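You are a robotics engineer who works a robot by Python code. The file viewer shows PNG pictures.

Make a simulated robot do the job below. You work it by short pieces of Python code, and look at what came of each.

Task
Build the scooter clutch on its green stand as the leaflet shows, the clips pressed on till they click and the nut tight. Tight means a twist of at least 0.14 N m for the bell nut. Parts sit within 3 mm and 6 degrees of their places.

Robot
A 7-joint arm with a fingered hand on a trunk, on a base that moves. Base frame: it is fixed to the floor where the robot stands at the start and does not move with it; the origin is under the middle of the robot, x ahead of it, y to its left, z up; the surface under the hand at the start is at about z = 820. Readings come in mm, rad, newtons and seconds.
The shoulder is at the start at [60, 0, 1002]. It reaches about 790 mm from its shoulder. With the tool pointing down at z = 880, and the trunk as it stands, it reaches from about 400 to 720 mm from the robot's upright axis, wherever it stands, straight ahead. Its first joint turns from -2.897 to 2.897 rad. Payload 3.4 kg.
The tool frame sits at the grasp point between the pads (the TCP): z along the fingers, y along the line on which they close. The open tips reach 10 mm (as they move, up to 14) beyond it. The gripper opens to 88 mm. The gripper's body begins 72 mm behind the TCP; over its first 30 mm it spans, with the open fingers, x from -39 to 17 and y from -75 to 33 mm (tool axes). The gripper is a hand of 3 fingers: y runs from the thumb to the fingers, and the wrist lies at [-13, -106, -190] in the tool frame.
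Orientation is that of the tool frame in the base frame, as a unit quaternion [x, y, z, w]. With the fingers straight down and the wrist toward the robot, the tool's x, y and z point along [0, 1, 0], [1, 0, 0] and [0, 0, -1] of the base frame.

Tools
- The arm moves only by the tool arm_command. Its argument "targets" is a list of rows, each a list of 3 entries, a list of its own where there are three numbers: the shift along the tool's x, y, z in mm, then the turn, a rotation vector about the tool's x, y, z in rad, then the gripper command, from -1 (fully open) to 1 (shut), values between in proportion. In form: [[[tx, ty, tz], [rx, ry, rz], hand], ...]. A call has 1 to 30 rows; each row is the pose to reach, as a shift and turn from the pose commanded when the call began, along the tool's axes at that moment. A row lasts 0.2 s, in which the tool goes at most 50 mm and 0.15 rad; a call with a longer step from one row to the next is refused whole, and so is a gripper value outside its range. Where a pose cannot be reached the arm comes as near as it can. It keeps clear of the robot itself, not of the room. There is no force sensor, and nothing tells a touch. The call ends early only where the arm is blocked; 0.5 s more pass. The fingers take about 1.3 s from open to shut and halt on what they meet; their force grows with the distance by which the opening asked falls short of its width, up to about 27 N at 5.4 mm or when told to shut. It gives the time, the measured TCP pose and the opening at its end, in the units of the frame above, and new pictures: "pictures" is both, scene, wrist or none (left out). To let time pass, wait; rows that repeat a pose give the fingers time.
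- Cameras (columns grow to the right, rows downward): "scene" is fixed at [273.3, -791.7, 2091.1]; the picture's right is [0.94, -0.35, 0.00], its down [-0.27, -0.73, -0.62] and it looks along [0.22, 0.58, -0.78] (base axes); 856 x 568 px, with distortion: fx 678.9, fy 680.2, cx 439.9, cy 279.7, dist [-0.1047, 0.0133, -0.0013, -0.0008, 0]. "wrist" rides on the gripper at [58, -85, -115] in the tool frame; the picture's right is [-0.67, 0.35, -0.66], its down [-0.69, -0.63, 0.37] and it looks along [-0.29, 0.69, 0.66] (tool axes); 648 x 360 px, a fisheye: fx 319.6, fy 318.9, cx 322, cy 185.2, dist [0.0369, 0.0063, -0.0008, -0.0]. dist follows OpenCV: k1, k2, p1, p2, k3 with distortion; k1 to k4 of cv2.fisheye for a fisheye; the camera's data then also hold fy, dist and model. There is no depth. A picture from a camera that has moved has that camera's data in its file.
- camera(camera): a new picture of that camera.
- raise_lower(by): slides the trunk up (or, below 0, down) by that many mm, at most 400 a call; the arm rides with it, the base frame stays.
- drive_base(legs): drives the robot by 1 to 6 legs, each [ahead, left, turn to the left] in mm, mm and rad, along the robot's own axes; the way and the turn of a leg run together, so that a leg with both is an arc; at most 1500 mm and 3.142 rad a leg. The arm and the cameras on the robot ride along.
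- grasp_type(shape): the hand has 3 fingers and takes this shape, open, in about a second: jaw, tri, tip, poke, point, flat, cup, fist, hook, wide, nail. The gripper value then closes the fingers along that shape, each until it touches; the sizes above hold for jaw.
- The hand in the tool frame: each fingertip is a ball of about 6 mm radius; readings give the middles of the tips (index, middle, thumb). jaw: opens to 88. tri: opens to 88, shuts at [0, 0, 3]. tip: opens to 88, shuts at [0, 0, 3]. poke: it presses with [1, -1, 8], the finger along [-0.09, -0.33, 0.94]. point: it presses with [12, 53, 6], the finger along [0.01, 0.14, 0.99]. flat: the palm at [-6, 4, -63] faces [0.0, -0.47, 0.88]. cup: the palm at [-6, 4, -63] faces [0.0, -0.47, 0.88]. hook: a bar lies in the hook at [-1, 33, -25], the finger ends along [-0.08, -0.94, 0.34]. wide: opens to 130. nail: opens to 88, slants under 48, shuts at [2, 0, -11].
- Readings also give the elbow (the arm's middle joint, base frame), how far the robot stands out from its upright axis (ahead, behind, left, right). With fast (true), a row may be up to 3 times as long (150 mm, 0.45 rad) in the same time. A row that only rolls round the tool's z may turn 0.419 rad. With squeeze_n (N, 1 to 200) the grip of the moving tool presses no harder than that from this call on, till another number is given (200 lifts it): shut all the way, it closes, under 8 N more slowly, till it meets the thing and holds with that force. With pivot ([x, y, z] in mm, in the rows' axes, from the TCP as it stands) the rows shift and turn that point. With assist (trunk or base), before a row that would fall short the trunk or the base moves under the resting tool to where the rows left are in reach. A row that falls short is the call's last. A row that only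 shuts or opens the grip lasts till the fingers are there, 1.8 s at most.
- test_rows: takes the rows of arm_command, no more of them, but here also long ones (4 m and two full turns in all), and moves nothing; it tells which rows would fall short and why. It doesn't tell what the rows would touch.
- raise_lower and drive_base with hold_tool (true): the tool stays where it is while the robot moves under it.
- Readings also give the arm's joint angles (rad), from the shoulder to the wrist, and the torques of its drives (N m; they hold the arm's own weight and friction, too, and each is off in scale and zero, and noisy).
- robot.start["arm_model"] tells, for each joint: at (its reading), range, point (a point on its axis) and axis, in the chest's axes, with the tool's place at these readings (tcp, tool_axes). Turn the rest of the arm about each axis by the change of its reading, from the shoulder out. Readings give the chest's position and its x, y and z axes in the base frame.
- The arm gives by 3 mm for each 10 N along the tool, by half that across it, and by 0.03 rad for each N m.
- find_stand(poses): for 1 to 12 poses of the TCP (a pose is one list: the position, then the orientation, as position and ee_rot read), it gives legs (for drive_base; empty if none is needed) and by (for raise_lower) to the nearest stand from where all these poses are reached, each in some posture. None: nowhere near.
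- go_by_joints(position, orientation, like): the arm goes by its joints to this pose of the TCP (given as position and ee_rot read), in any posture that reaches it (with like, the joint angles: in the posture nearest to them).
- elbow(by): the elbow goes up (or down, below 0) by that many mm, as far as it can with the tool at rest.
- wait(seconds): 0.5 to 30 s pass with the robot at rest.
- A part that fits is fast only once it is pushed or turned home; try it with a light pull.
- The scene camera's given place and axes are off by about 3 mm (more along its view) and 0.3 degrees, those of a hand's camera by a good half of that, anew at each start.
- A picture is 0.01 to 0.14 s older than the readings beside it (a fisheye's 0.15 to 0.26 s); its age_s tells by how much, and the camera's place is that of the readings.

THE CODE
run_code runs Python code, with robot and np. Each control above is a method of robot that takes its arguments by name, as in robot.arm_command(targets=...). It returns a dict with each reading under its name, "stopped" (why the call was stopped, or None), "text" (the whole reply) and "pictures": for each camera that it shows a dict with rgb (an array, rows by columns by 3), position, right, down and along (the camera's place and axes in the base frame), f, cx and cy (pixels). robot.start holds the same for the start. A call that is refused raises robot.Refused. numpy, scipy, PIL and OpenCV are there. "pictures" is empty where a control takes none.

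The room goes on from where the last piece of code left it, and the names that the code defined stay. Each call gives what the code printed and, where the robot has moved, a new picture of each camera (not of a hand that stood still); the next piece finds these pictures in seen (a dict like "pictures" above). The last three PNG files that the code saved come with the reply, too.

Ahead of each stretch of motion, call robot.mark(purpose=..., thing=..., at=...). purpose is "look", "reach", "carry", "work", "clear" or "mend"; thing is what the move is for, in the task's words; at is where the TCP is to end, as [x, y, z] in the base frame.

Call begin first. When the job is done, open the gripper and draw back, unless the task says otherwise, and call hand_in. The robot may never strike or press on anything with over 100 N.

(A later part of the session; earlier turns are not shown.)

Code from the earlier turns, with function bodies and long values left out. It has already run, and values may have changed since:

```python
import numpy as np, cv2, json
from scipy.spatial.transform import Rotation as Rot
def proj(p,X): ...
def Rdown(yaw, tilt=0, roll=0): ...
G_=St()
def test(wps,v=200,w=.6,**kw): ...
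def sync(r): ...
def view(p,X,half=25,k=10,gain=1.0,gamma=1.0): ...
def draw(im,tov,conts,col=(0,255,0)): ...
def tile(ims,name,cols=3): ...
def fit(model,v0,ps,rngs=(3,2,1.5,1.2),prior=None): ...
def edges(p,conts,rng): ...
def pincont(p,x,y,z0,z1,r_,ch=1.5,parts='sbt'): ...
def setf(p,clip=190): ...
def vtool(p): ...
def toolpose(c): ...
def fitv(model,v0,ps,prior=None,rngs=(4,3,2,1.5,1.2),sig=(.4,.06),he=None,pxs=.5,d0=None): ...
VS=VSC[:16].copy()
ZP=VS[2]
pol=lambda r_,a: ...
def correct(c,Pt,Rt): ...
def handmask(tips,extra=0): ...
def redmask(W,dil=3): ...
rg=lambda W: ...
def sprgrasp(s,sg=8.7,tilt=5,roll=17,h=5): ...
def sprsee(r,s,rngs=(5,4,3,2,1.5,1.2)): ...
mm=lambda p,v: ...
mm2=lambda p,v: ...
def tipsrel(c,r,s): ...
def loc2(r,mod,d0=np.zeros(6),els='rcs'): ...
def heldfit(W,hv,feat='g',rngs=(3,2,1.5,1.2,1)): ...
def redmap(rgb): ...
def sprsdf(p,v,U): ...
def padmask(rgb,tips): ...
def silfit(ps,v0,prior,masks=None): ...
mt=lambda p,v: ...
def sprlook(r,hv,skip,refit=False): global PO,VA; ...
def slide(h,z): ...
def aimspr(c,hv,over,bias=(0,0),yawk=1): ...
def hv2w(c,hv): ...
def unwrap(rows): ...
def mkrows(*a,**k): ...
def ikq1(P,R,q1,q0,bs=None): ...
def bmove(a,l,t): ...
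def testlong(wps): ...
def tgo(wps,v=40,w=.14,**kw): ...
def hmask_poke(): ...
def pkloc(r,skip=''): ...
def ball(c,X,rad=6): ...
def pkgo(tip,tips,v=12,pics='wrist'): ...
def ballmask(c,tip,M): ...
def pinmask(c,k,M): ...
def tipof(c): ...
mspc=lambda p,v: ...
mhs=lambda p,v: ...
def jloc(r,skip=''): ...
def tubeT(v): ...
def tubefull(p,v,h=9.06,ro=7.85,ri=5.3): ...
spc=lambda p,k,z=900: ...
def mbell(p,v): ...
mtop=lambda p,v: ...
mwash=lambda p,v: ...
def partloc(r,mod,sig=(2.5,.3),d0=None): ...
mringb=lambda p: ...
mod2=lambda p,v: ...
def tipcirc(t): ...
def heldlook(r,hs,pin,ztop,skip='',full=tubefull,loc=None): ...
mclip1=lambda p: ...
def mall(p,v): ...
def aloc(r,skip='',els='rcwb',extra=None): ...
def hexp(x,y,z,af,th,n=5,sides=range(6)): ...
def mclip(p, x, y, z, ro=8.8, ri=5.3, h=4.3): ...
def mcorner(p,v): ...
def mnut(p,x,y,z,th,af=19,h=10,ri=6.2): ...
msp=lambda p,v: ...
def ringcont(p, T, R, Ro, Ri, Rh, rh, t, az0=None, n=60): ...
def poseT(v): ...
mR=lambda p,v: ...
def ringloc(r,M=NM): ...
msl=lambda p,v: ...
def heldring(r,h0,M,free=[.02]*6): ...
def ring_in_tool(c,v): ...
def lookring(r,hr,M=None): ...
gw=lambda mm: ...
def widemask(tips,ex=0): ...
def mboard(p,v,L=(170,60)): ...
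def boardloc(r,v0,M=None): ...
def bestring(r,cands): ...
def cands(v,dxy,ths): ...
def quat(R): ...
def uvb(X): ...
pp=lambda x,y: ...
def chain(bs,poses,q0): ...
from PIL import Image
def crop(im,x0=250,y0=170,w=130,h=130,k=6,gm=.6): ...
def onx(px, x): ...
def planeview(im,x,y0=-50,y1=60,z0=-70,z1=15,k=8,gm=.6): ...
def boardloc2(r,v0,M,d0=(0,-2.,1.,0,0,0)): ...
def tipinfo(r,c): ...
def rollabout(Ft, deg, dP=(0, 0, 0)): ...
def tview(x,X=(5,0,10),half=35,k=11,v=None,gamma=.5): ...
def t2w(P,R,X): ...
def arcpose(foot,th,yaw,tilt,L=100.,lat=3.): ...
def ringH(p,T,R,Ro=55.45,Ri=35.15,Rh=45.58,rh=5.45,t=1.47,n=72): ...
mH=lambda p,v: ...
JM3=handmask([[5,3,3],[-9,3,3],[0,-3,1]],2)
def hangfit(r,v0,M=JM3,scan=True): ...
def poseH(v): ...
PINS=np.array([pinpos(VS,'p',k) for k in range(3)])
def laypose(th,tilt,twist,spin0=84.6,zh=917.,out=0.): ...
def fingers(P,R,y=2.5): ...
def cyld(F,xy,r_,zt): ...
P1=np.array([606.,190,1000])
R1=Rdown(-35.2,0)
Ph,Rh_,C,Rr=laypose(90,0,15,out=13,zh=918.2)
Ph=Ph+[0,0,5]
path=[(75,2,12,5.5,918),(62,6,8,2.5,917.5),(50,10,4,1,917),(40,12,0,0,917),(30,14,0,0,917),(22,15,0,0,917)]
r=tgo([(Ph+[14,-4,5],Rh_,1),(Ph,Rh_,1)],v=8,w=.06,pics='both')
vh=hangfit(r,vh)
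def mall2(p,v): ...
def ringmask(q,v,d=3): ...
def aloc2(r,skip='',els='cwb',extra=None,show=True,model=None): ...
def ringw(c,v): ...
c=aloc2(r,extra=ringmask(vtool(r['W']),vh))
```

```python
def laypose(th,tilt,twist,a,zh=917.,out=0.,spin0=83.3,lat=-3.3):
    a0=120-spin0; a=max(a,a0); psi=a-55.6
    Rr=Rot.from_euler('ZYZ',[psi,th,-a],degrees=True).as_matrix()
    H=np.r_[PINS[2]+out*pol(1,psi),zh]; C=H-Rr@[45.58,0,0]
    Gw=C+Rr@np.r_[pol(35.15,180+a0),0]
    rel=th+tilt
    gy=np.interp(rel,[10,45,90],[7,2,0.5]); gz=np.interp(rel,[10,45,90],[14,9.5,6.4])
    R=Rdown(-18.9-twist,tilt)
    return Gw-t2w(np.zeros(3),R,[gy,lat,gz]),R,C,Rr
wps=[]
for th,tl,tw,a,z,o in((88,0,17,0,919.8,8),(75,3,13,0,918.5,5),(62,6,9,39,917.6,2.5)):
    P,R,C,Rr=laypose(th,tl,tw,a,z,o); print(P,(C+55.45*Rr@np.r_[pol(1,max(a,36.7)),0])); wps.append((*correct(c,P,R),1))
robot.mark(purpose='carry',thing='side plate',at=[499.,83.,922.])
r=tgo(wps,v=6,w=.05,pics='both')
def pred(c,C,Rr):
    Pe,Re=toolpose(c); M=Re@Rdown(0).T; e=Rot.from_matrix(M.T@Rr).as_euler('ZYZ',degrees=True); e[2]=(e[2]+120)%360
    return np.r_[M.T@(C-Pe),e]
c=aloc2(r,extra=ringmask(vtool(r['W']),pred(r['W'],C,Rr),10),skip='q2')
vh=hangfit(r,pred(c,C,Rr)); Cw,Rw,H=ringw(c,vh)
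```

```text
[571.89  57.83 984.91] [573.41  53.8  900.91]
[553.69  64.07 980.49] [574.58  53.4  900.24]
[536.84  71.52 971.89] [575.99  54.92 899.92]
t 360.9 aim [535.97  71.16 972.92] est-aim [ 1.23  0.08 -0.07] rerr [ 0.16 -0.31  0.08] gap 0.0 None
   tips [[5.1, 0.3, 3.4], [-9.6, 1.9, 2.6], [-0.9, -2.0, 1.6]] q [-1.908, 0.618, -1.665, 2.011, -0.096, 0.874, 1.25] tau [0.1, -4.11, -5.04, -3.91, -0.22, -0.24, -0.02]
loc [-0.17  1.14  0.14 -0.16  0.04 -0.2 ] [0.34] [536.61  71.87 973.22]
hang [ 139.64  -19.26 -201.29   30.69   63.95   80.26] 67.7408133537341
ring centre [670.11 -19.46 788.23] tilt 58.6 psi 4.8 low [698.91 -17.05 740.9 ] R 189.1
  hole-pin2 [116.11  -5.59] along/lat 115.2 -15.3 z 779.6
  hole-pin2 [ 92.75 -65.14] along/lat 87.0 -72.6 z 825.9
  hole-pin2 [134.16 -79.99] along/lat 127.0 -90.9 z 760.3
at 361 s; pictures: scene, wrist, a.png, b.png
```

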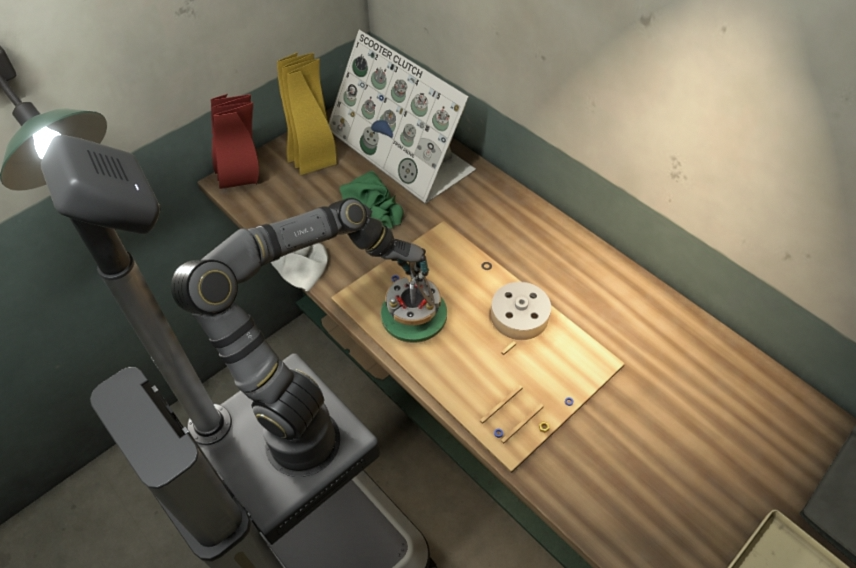

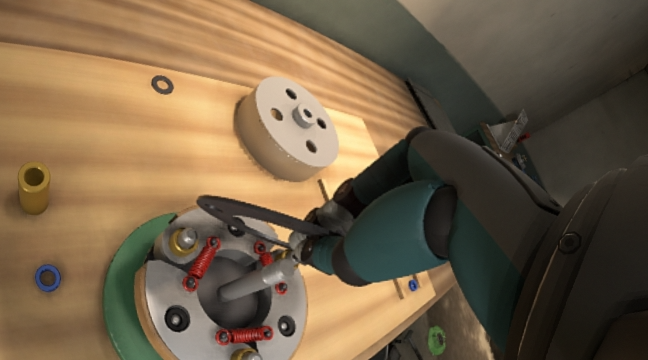

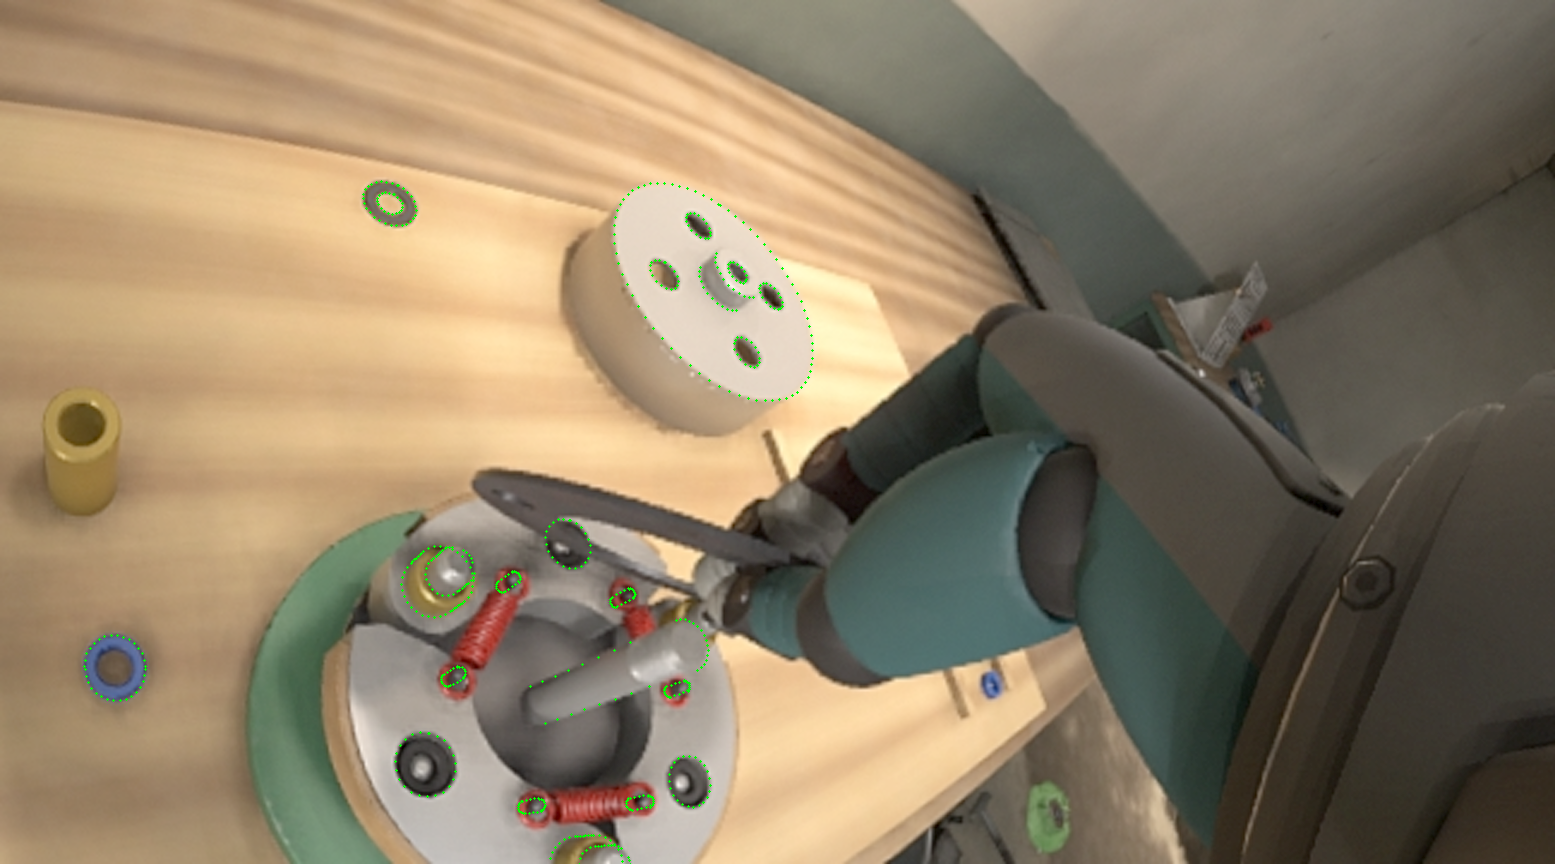

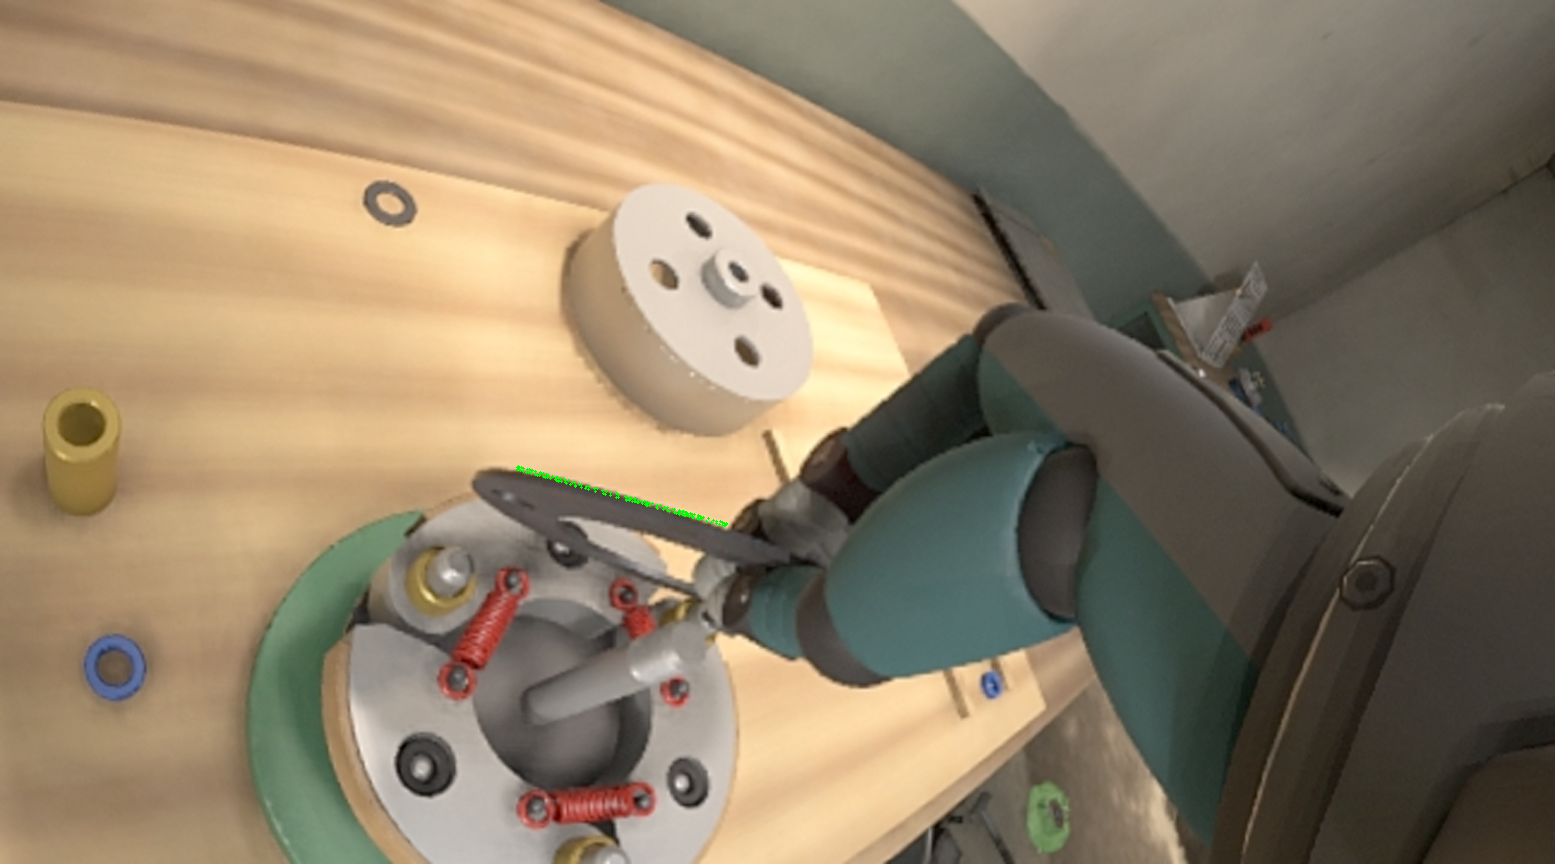

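```python
def hangfit(r,v0,M=JM3,dths=(-6,-3,0,3,6),dpss=(-10,0,10),prior=(.25,.25,.25,.05,.05,.05)):
    q=vtool(r['W']); q['mask']=M; best=None; v0=np.array(v0,float)
    pv=lambda v: poseH(v)[0]([[-35*np.cos(np.radians(v[5])),35*np.sin(np.radians(v[5])),0]])[0]
    for dth in dths:
      for dps in dpss:
        v=v0.copy(); v[4]+=dth; v[3]+=dps; v[:3]+=pv(v0)-pv(v)
        v,e=fit(mH,v,[q],rngs=(6,4,3,2,1.5,1.2),prior=prior)
        if np.linalg.norm(pv(v)-pv(v0))>12: continue
        E,N,Wt=edges(q,mH(q,v),1.5); res=((proj(q,np.vstack(mH(q,v)))-E)*N).sum(1); sc=(Wt*(abs(res)<.5)).sum()
        if best is None or sc>best[0]: best=(sc,v)
    v=best[1]; print('hang',v,best[0],'inner edge',pv(v))
    z=crop(q['rgb'],150,100,260,230,5,.6); draw(z,lambda X:(proj(q,X)+.5-[150,100])*5-.5,mH(q,v)); Image.fromarray(z).save('b.png')
    return v
print(pred(c,C,Rr))
vh=hangfit(r,pred(c,C,Rr)); Cw,Rw,H=ringw(c,vh)
```

```text
[ 14.46  -1.77 -26.06  10.55  68.13  82.18]
hang [ 11.3   -0.76 -22.84  20.11  71.37  72.33] 51.46131516847866 inner edge [ 0.8  -4.61 10.32]
ring centre [548.42  64.86 951.73] tilt 65.5 psi -6.7 low [571.25  62.17 901.27] R 41.4
  hole-pin0 [10.23 -3.67] along/lat 10.6 -2.4 z 937.9
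  hole-pin2 [-26.72  28.21] along/lat -29.8 24.9 z 992.9
  hole-pin2 [ 0.69 -2.11] along/lat 0.9 -2.0 z 925.3
at 361 s; pictures: b.png
```

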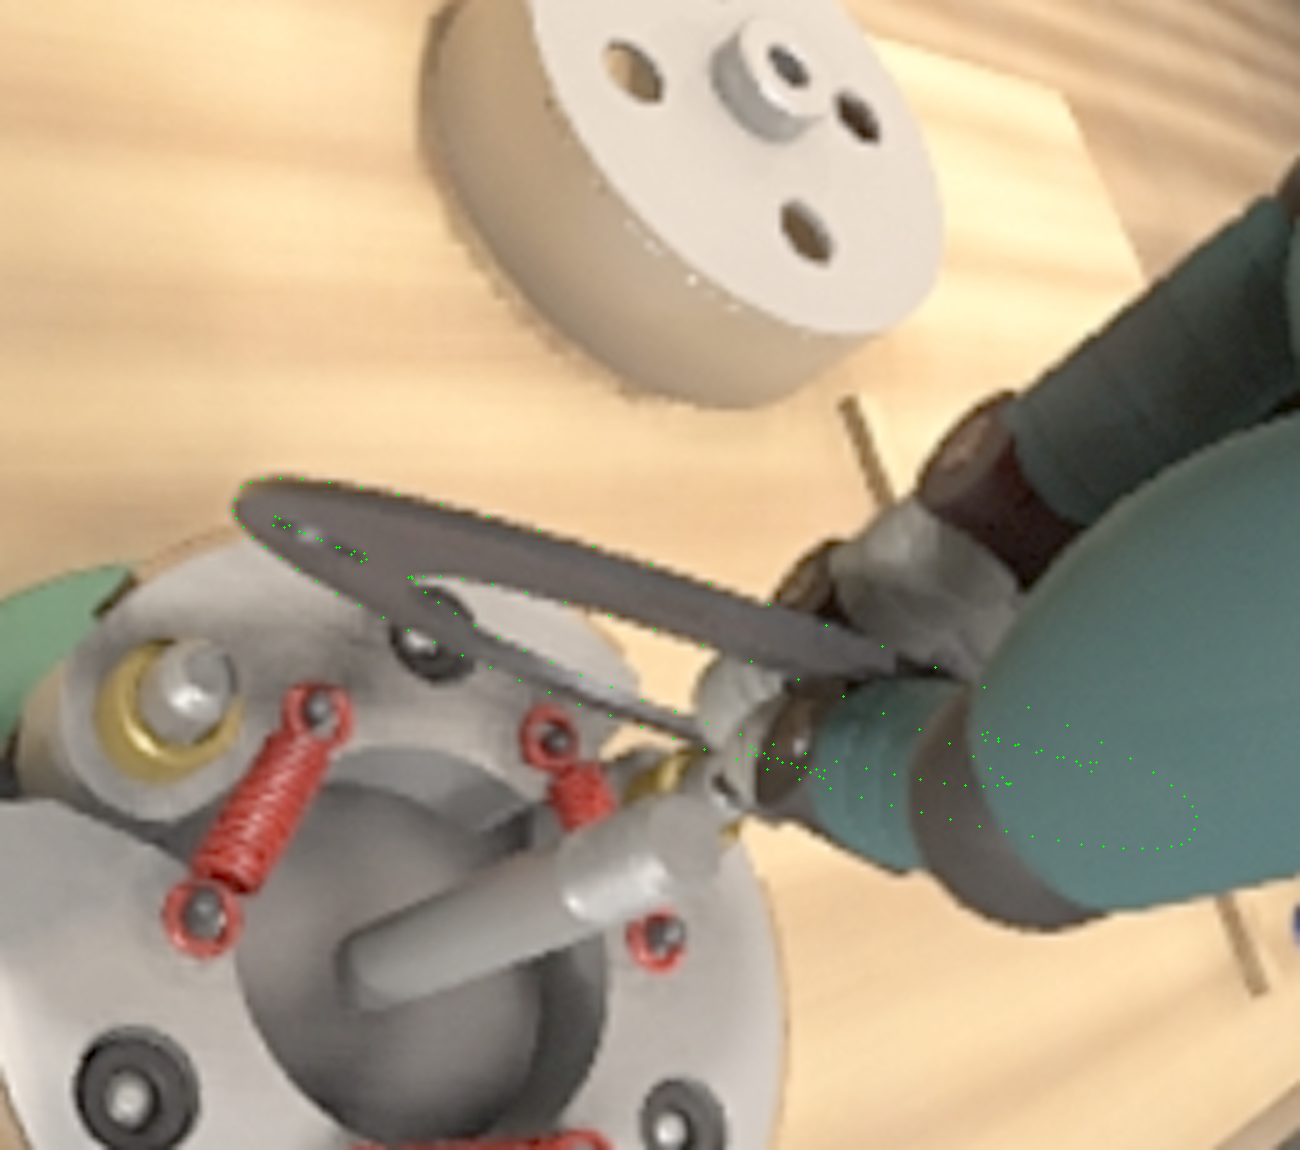

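```python
def laypose(th,tilt,yaw,a,a0,zh=917.,out=0.,lat=-3.3):
    a=max(a,a0); psi=a-55.6
    Rr=Rot.from_euler('ZYZ',[psi,th,-a],degrees=True).as_matrix()
    H=np.r_[PINS[2]+out*pol(1,psi),zh]; C=H-Rr@[45.58,0,0]
    Gw=C+Rr@np.r_[pol(35.15,180+a0),0]
    rel=th+tilt
    gy=np.interp(rel,[10,45,71],[7,2.5,0.8]); gz=np.interp(rel,[10,45,71],[14,11,10.])
    R=Rdown(yaw,tilt)
    return Gw-t2w(np.zeros(3),R,[gy,lat,gz]),R,C,Rr
print('now',laypose(65.5,6,-27.9,47.7,47.7,925.3,.9,-4.6)[0],toolpose(c)[0])
wps=[]
for th,tl,yw,a,z,o in((56,8,-22,48,921.3,1),(48,9,-17,48,918.8,0),(41,10,-13,51,917.5,0)):
    P,R,C,Rr=laypose(th,tl,yw,a,47.7,z,o); F=fingers(P,R); print(P,(C+55.45*Rr@np.r_[pol(1,a),0]),cyld(F,VS[:2],5.9,952)); wps.append((*correct(c,P,R),1))
```

```text
now [537.25  71.8  975.17] [536.61  71.87 973.22]
[526.91  72.3  965.38] [575.69  62.43 900.61] 5.325232426208055
[518.28  73.57 956.91] [577.42  62.2  900.26] 0.5397753572018358
[511.96  75.28 948.37] [579.37  64.52 899.94] 3.8101977377276484
at 361 s; pictures: none, as the robot has not moved
```

```python
def grip_a0(c,v,Cw,Rw,X=(1,-3.3,10)):
    Pe,Re=toolpose(c); G=t2w(Pe,Re,X); l=Rw.T@(G-Cw); ang=np.degrees(np.arctan2(l[1],l[0]))
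    return ((ang-240)-180)%360
print(grip_a0(c,vh,Cw,Rw))
a0=grip_a0(c,vh,Cw,Rw)
wps=[]
for th,tl,yw,a,z,o,e in((56,8,-22,49,921.3,1,1),(48,9,-17,49,918.8,0,2.2),(41,10,-13,52,917.5,0,.8)):
    P,R,C,Rr=laypose(th,tl,yw,a,a0,z,o); P=P-e*Rr@np.r_[pol(1,a),0]; F=fingers(P,R); print(P,cyld(F,VS[:2],5.9,952)); wps.append((*correct(c,P,R),1))
r=tgo(wps,v=5,w=.05,pics='both')
c=aloc2(r,extra=ringmask(vtool(r['W']),pred(r['W'],C,Rr),10),skip='q2s')
vh=hangfit(r,pred(c,C,Rr)); Cw,Rw,H=ringw(c,vh); print(grip_a0(c,vh,Cw,Rw))
```

```text
45.74265332364968
[526.32  74.1  965.67] 5.573839524086061
[516.83  75.32 958.06] 3.041149077276488
[511.37  76.79 948.39] 4.116868793629658
t 364.1 aim [511.22  76.11 948.07] est-aim [0.19 0.13 1.07] rerr [ 0.04 -0.36 -0.18] gap 0.0 None
   tips [[4.4, 0.7, 2.6], [-10.1, 1.6, 2.3], [-0.9, -1.9, 1.5]] q [-2.238, 0.473, -1.794, 2.238, -0.436, 0.668, 1.431] tau [-0.64, -2.38, -2.92, -3.99, 0.03, -0.42, 0.03]
loc [ 1.08  1.38 -0.68 -0.13  0.   -0.2 ] [0.32] [512.2   77.08 948.65]
hang [ 24.47   1.12 -18.17  16.13  52.84 100.54] 26.298796185627822 inner edge [ 4.15 -4.75  9.73]
ring centre [539.01  71.88 935.08] tilt 43.2 psi 5.7 low [579.27  75.87 897.16] R 49.4
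  hole-pin0 [-18.87   6.39] along/lat -18.1 8.2 z 939.1
  hole-pin1 [ 30.98 -22.82] along/lat 28.6 -25.8 z 960.7
  hole-pin2 [15.23 25.9 ] along/lat 17.7 24.3 z 907.1
15.932327458873658
at 364 s; pictures: scene, wrist, a.png, b.png
```

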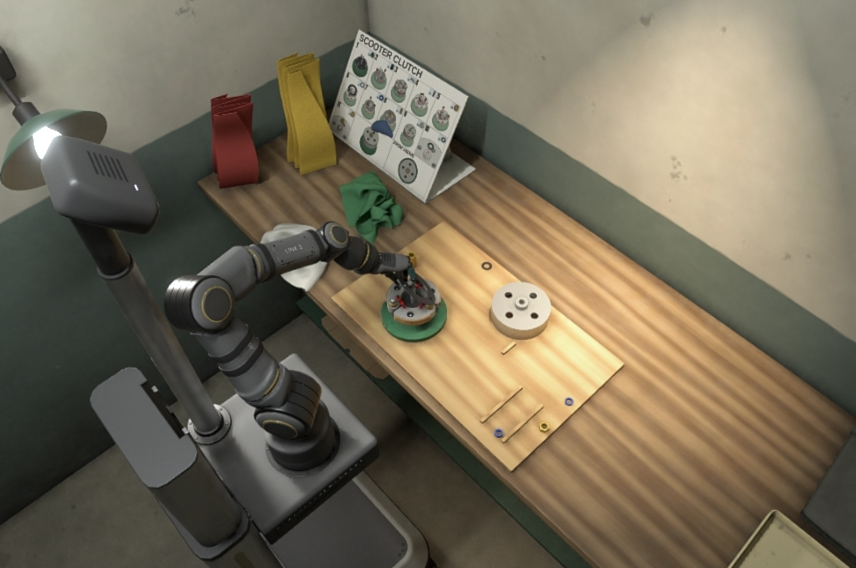

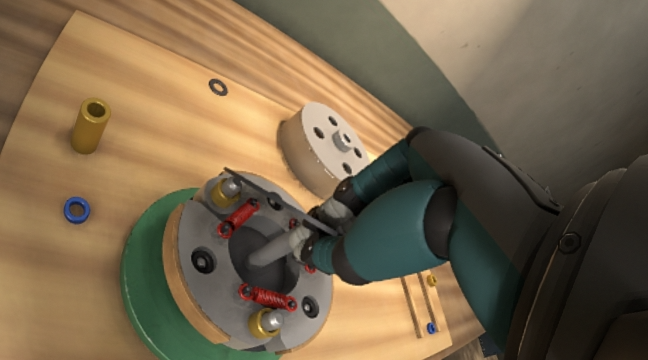

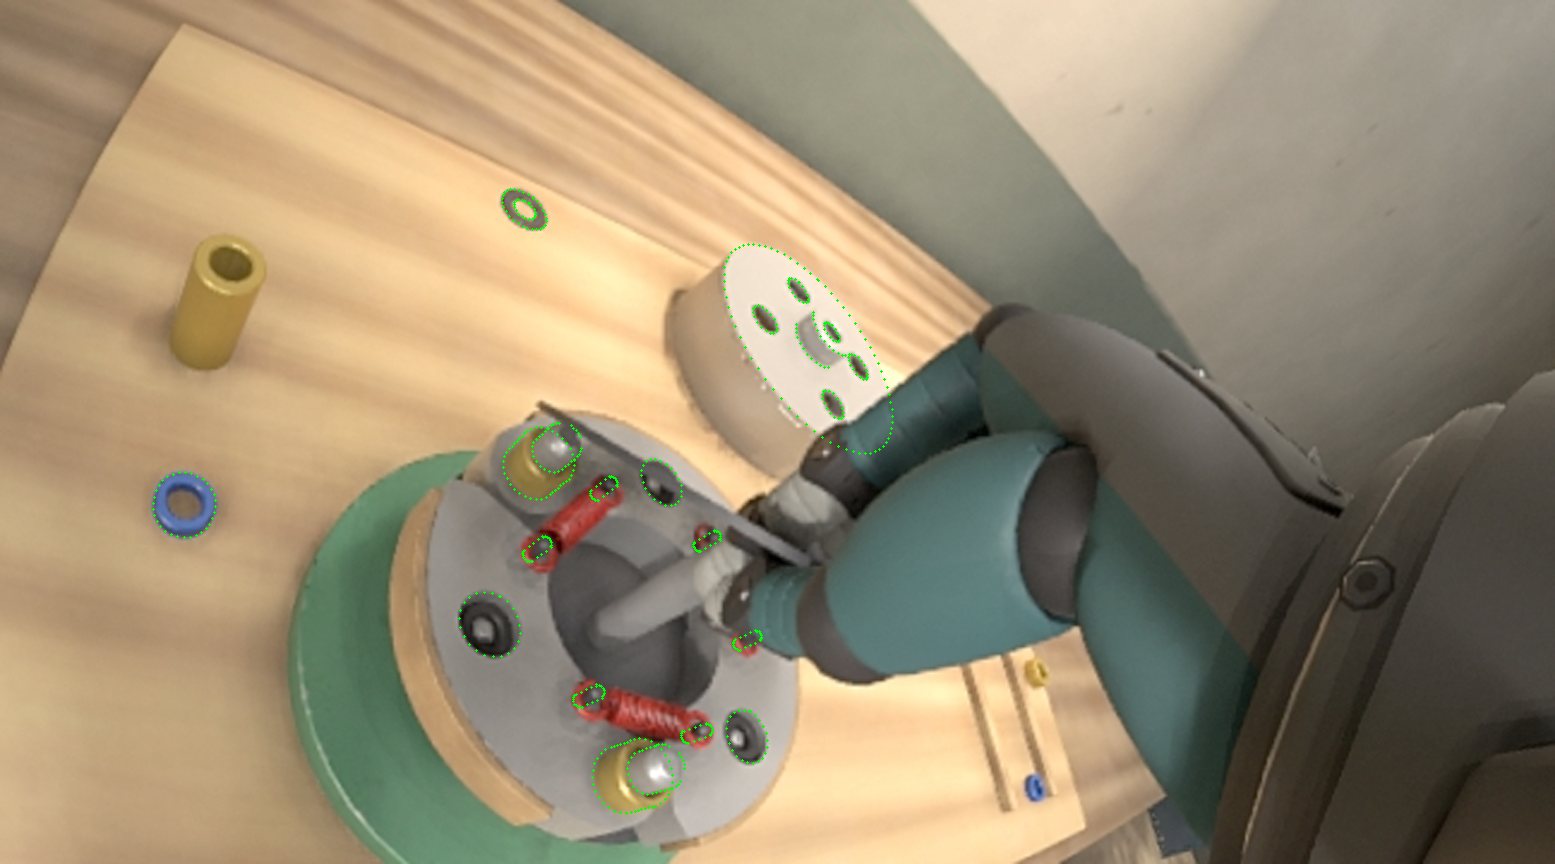

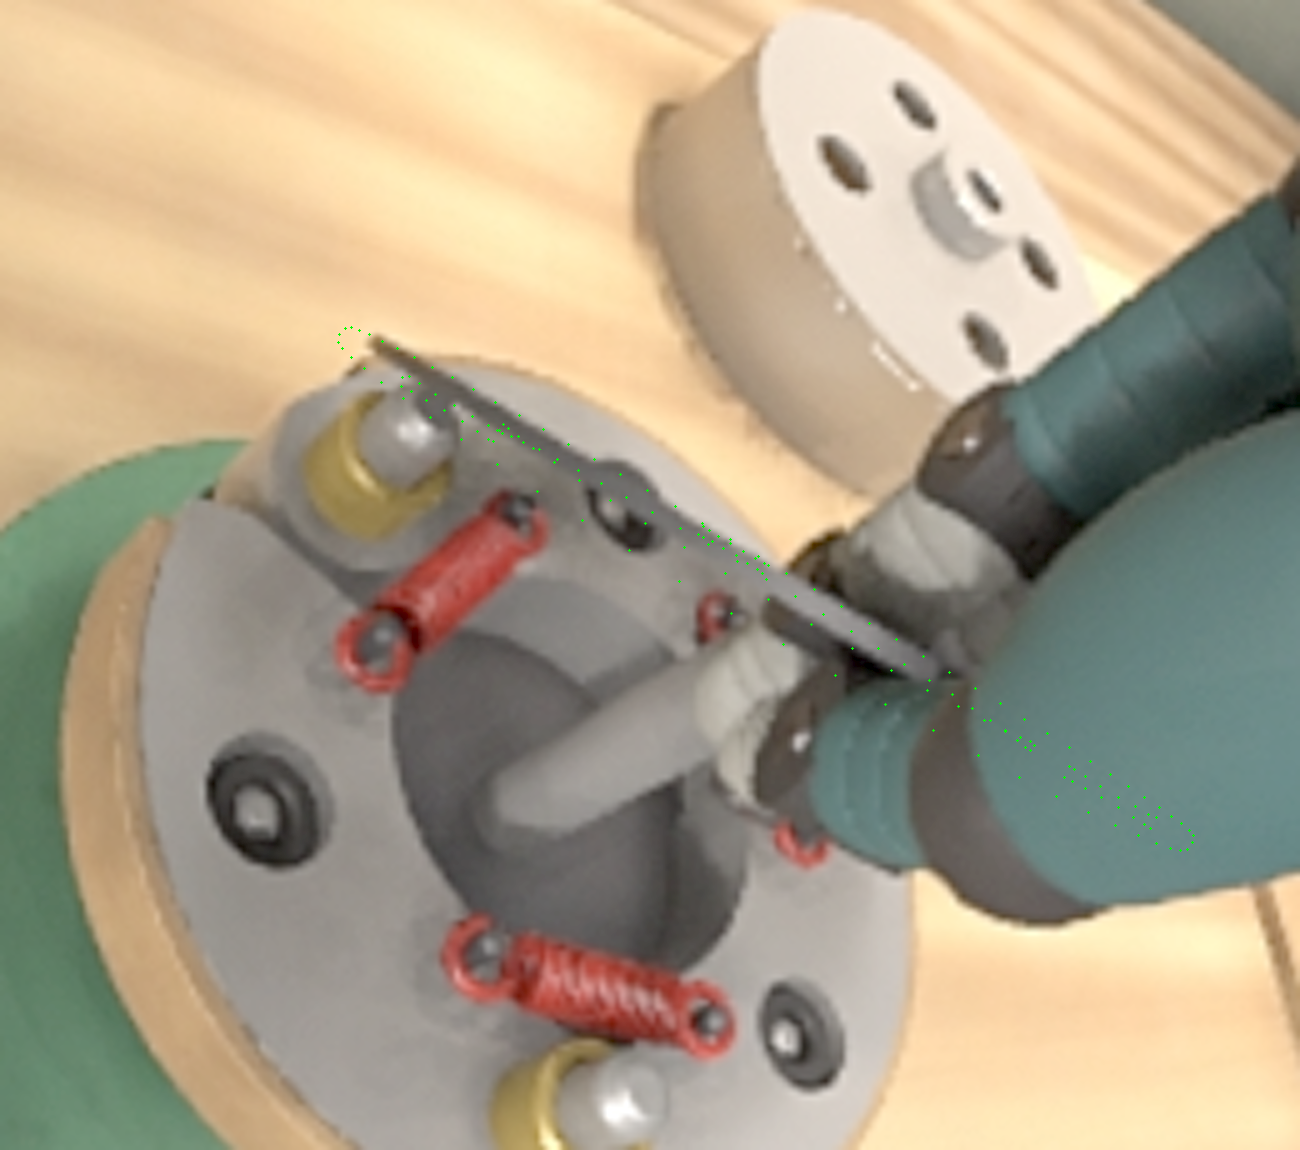

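```python
S=r['S']; setf(S,255)
def v_from(C,Rr):
    e=Rot.from_matrix(Rr).as_euler('ZYZ',degrees=True); return np.r_[C,e]
vw=v_from(C,Rr); print(vw)
im,tov,_=view(S,[535,68,925],half=75,k=6,gamma=.7)
im2=im.copy(); draw(im2,tov,mH(S,vw))
z=crop(c['rgb'],200,140,150,150,6,.6); draw(z,lambda X:(proj(c,X)+.5-[200,140])*6-.5,mH(c,vw))
Image.fromarray(np.hstack([im,im2])).save('s.png'); Image.fromarray(z).save('b.png')
```

```text
[537.51  68.01 935.91  -3.6   41.   -52.  ]
at 364 s; pictures: s.png, b.png
```

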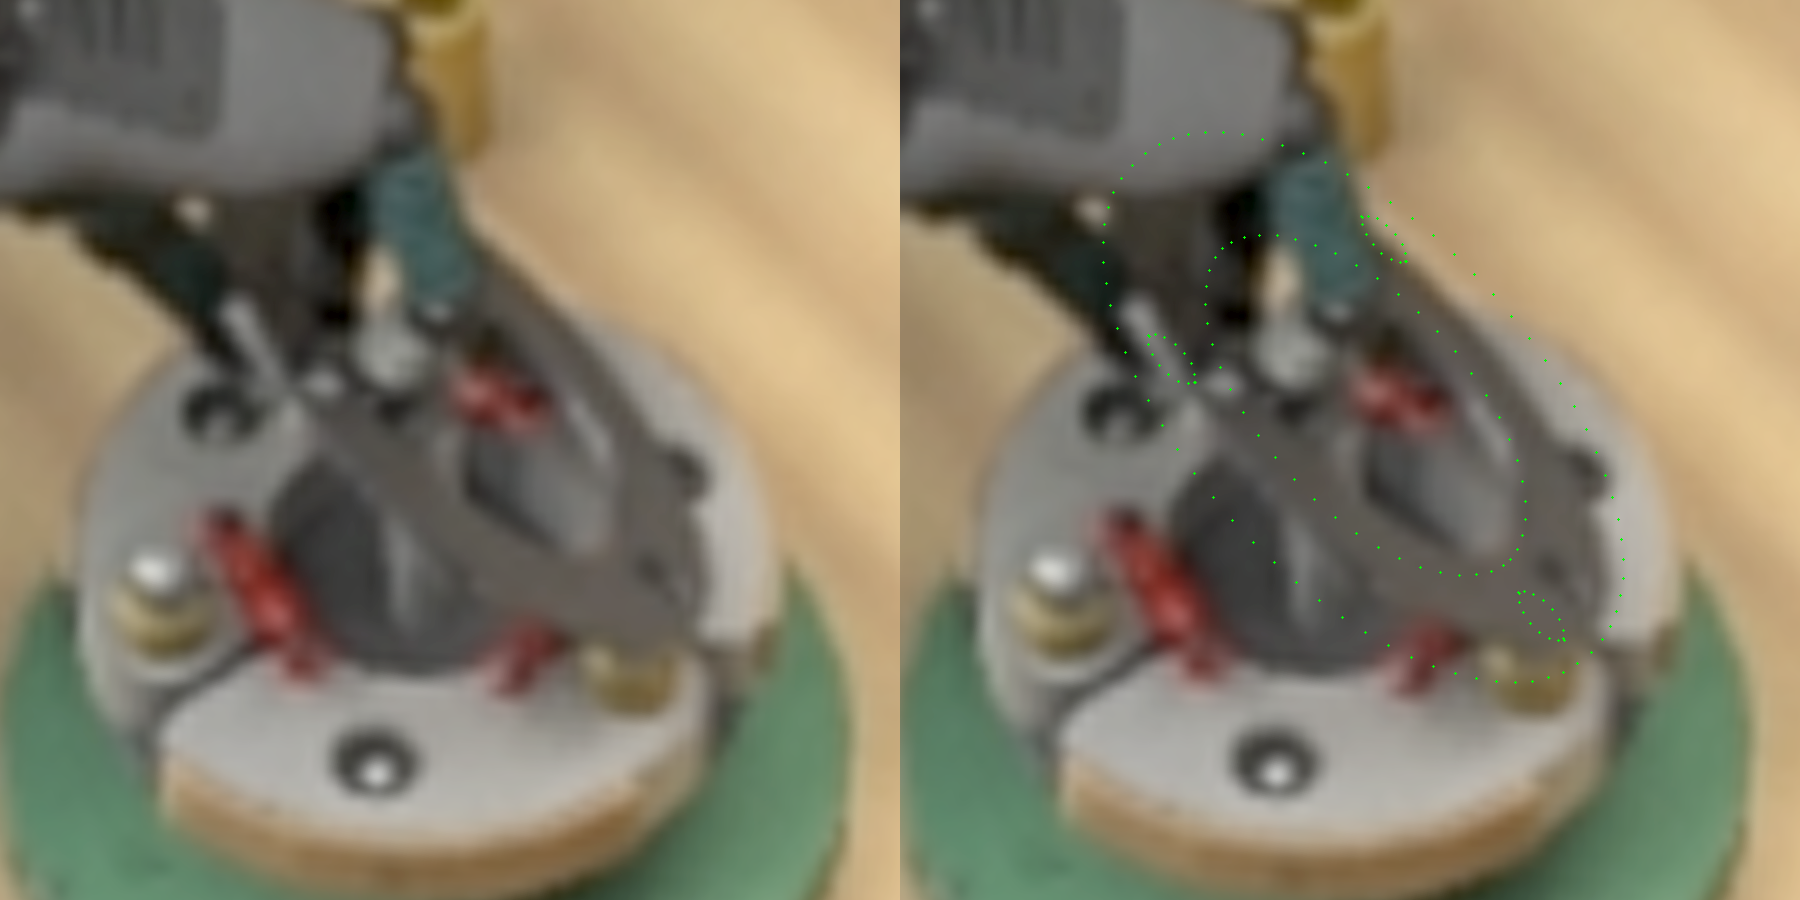

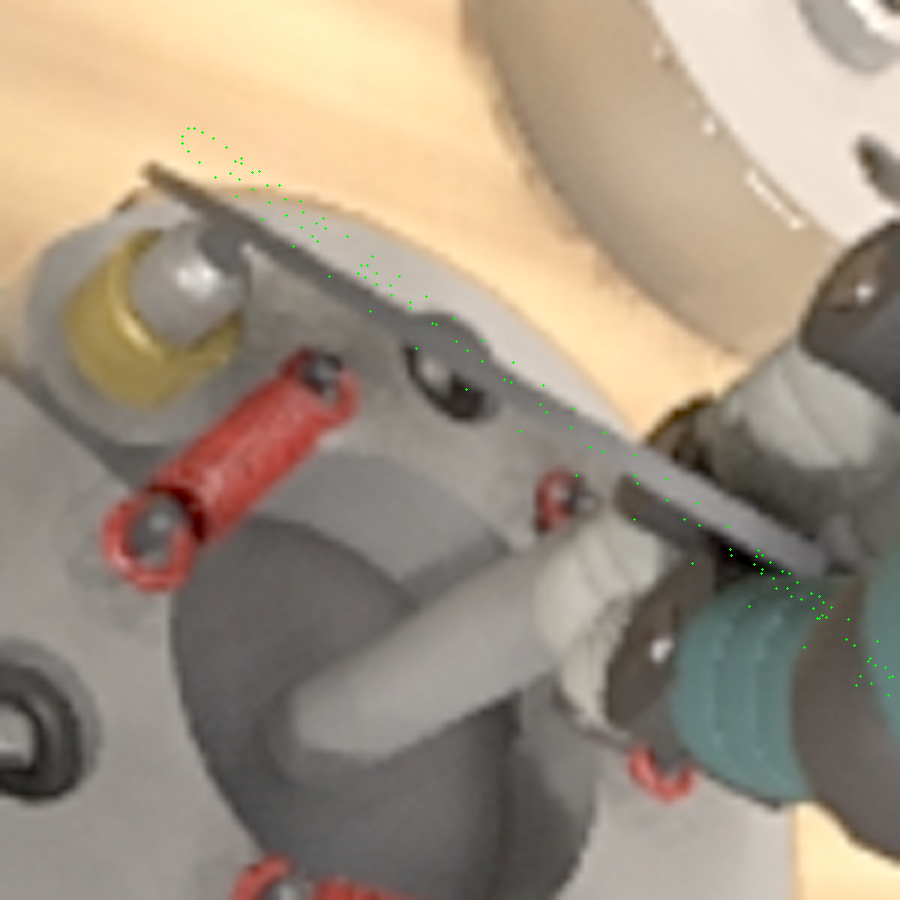

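```python
def smask(S,polys,X,half,k):
    _,_,topx=view(S,X,half=half,k=k); m=np.zeros(S['rgb'].shape[:2],np.uint8)
    for pl in polys: cv2.fillPoly(m,[np.array([topx(*p_) for p_ in pl]).round().astype(np.int32)],1)
    return m
S['mask']=smask(S,[[(0,0),(480,0),(480,330),(420,430),(300,400),(230,390),(0,250)]],[535,68,925],75,6)
c['mask']=JM3
best=None
for dy in(0,3,6):
  for dz in(0,3):
    for sp in(-60,-50,-40):
      v0=np.array([536,70+dy,935+dz,6,42,sp])
      v,e=fit(mH,v0,[S,c],rngs=(2.5,2,1.5,1.2),prior=(.15,.15,.15,.08,.08,.03)); sc=0
      for p_ in(S,c):
        E,N,Wt=edges(p_,mH(p_,v),1.5); res=((proj(p_,np.vstack(mH(p_,v)))-E)*N).sum(1); sc+=(Wt*(abs(res)<.4)).sum()*(1 if p_ is S else .3)
      if best is None or sc>best[0]: best=(sc,v)
vw=best[1]; print(best)
def ringinfo(vw):
    T,Rw=poseH(vw); Cw=vw[:3]; n=Rw[:,2]; dn=np.cross(n,np.cross(n,[0,0,1.])); dn/=np.linalg.norm(dn); low=Cw+55.45*dn; print('low',low,np.linalg.norm(low[:2]-VS[:2]))
    for k in range(3):
        X=np.r_[PINS[k]+4*pol(1,vw[3]),917.8]; l=Rw.T@(X-Cw); print('pin',k,'edge in ring frame: r %.1f ang %.1f h %.1f'%(np.hypot(*l[:2]),(np.degrees(np.arctan2(l[1],l[0]))+60)%120-60,l[2]))
ringinfo(vw)
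im,tov,_=view(S,[535,68,925],half=75,k=6,gamma=.7); draw(im,tov,mH(S,vw))
z=crop(c['rgb'],200,140,150,150,6,.6); draw(z,lambda X:(proj(c,X)+.5-[200,140])*6-.5,mH(c,vw))
Image.fromarray(np.hstack([im,z])).save('s.png')
```

```text
(np.float64(33.27166715306289), array([537.31,  72.57, 935.99,   4.06,  43.14, -49.76]))
low [577.67  75.43 898.08] 47.73773649662227
pin 0 edge in ring frame: r 45.4 ang -16.3 h 0.1
pin 1 edge in ring frame: r 23.7 ang -1.5 h -46.9
pin 2 edge in ring frame: r 50.8 ang -8.0 h 0.5
at 364 s; pictures: s.png
```

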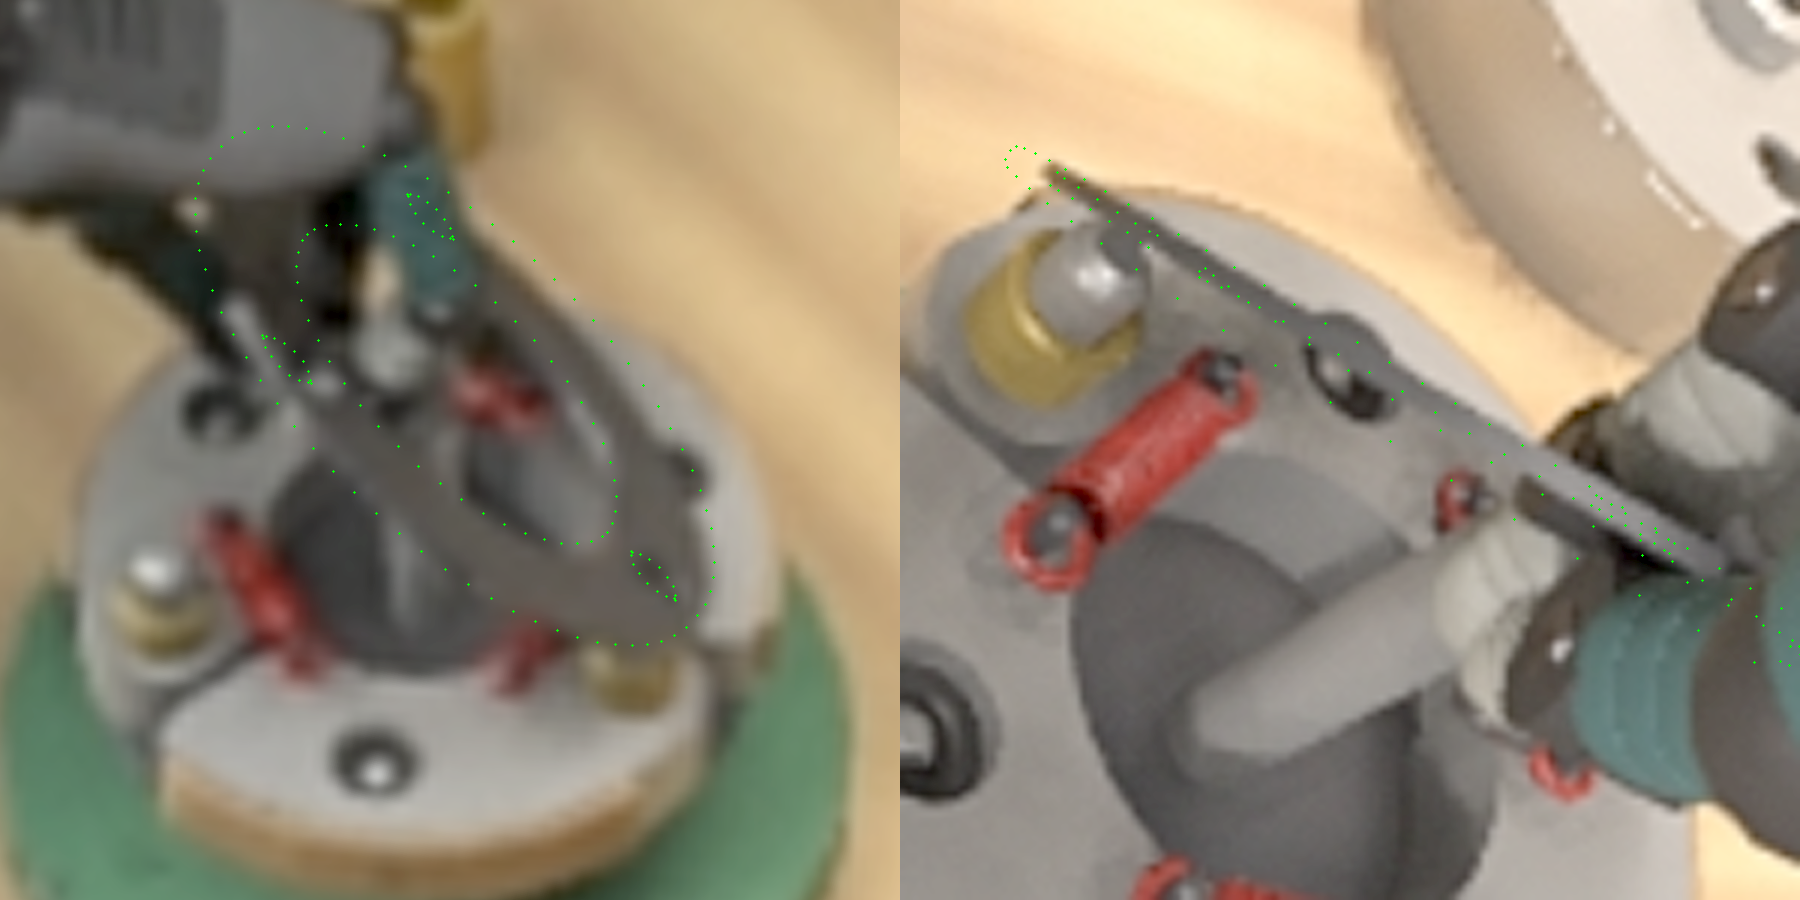

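```python
def flatpose(th,tilt,yaw,gxy_off,gy,gz,lat=-3.3,s=27.):
    # inner edge at the grip: hinge on the far pins' tops
    d=pol(1,4.4); hin=VS[:2]+26.5*d; L=s+35.15*np.cos(np.radians(8))
    G=np.r_[hin-L*np.cos(np.radians(th))*d+gxy_off*pol(1,94.4),918.1+L*np.sin(np.radians(th))]
    R=Rdown(yaw,tilt); return G-t2w(np.zeros(3),R,[gy,lat,gz]),R,G
Pe,Re=toolpose(c); Gn=t2w(Pe,Re,[2.5,-3.3,10.5]); print(Gn,(Gn[:2]-VS[:2])@pol(1,94.4), flatpose(43,10,-13,5.5,2.5,10.5,s=28)[0]-Pe)
wps=[]
for th,tl,yw,o,gy,gz in((33,10,-12,7.3,3.5,11.5),(24,9,-11,8.3,5,12.5)):
    P,R,G=flatpose(th,tl,yw,o,gy,gz); F=fingers(P,R); print(P,G,cyld(F,VS[:2],5.9,952),cyld(F,PINS[1],4.95,918)); wps.append((*correct(c,P,R),1))
print(test(wps,v=5,w=.05))
```

```text
[512.04  73.74 959.43] 6.355338913026375 [-1.49 -0.95  1.51]
[503.84  77.64 939.83] [504.57  74.11 951.76] 7.430169812265186 19.065502204564538
[497.58  78.56 930.11] [499.88  74.75 943.24] 7.5471494039165705 7.824546029341862
every row is in reach
fingertips at the last pose, as now bent (base frame): [[499.0, 82.0, 927.0], [497.0, 67.0, 928.0], [495.0, 77.0, 927.0]]
at 364 s; pictures: scene, wrist
```

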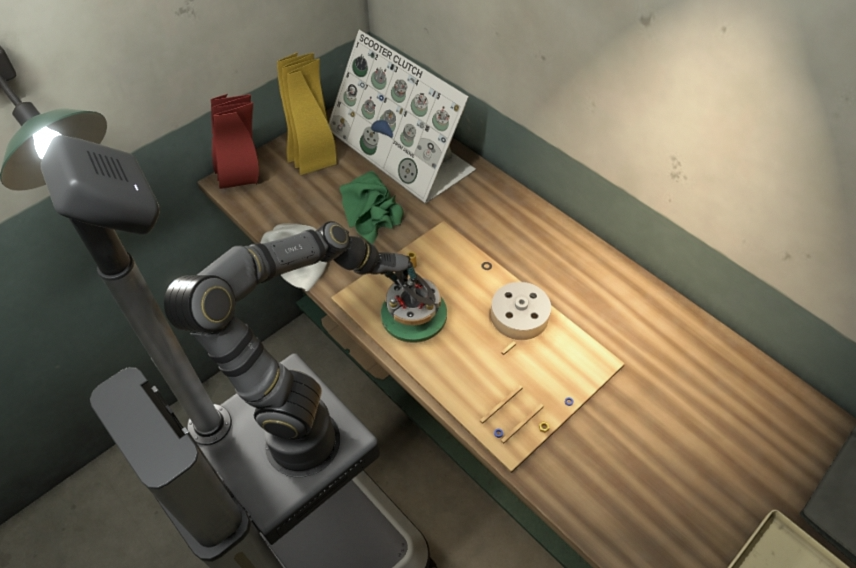

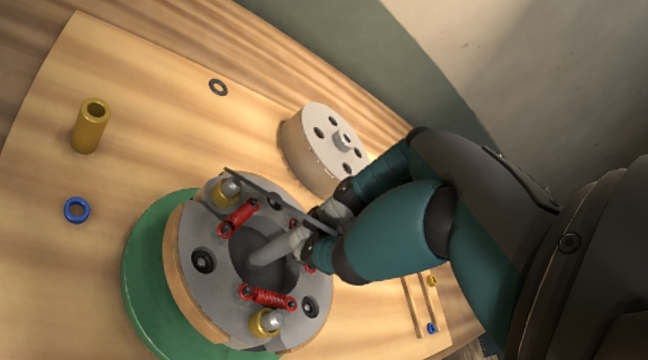

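```python
r=tgo(wps,v=5,w=.05,pics='both')
Rr=Rot.from_euler('ZYZ',[4.4,24,-52],degrees=True).as_matrix(); C=G-Rr@np.r_[pol(35.15,180+46),0]
c=aloc2(r,extra=ringmask(vtool(r['W']),pred(r['W'],C,Rr),8),skip='q2q0s')
vh=hangfit(r,pred(c,C,Rr)); Cw,Rw,H=ringw(c,vh); print(grip_a0(c,vh,Cw,Rw))
```

```text
t 365.9 aim [496.68  77.64 929.96] est-aim [ 0.65  0.13 -0.09] rerr [ 0.3  -0.07  0.08] gap 0.0 None
   tips [[5.4, 2.3, 2.6], [-9.8, 1.5, 3.9], [0.0, -2.1, 1.9]] q [-2.304, 0.464, -1.813, 2.307, -0.45, 0.618, 1.464] tau [-0.49, -2.18, -3.54, -4.28, -0.16, -0.08, -0.08]
loc [ 0.78  0.74 -0.79 -0.08 -0.14 -0.36] [0.24] [497.87  77.81 929.4 ]
hang [32.65  0.93 -2.22 12.18 37.51 75.94] 43.49281978277716 inner edge [ 5.51 -4.93 19.09]
ring centre [530.05  72.5  932.32] tilt 28.7 psi 3.8 low [578.59  75.76 905.71] R 48.7
  hole-pin0 [-10.96   6.49] along/lat -10.5 7.2 z 926.5
  hole-pin1 [ 7.62 -5.37] along/lat 7.2 -5.9 z 954.3
  hole-pin2 [ 3.34 10.12] along/lat 4.0 9.9 z 918.1
39.60319683400246
at 366 s; pictures: scene, wrist, a.png, b.png
```

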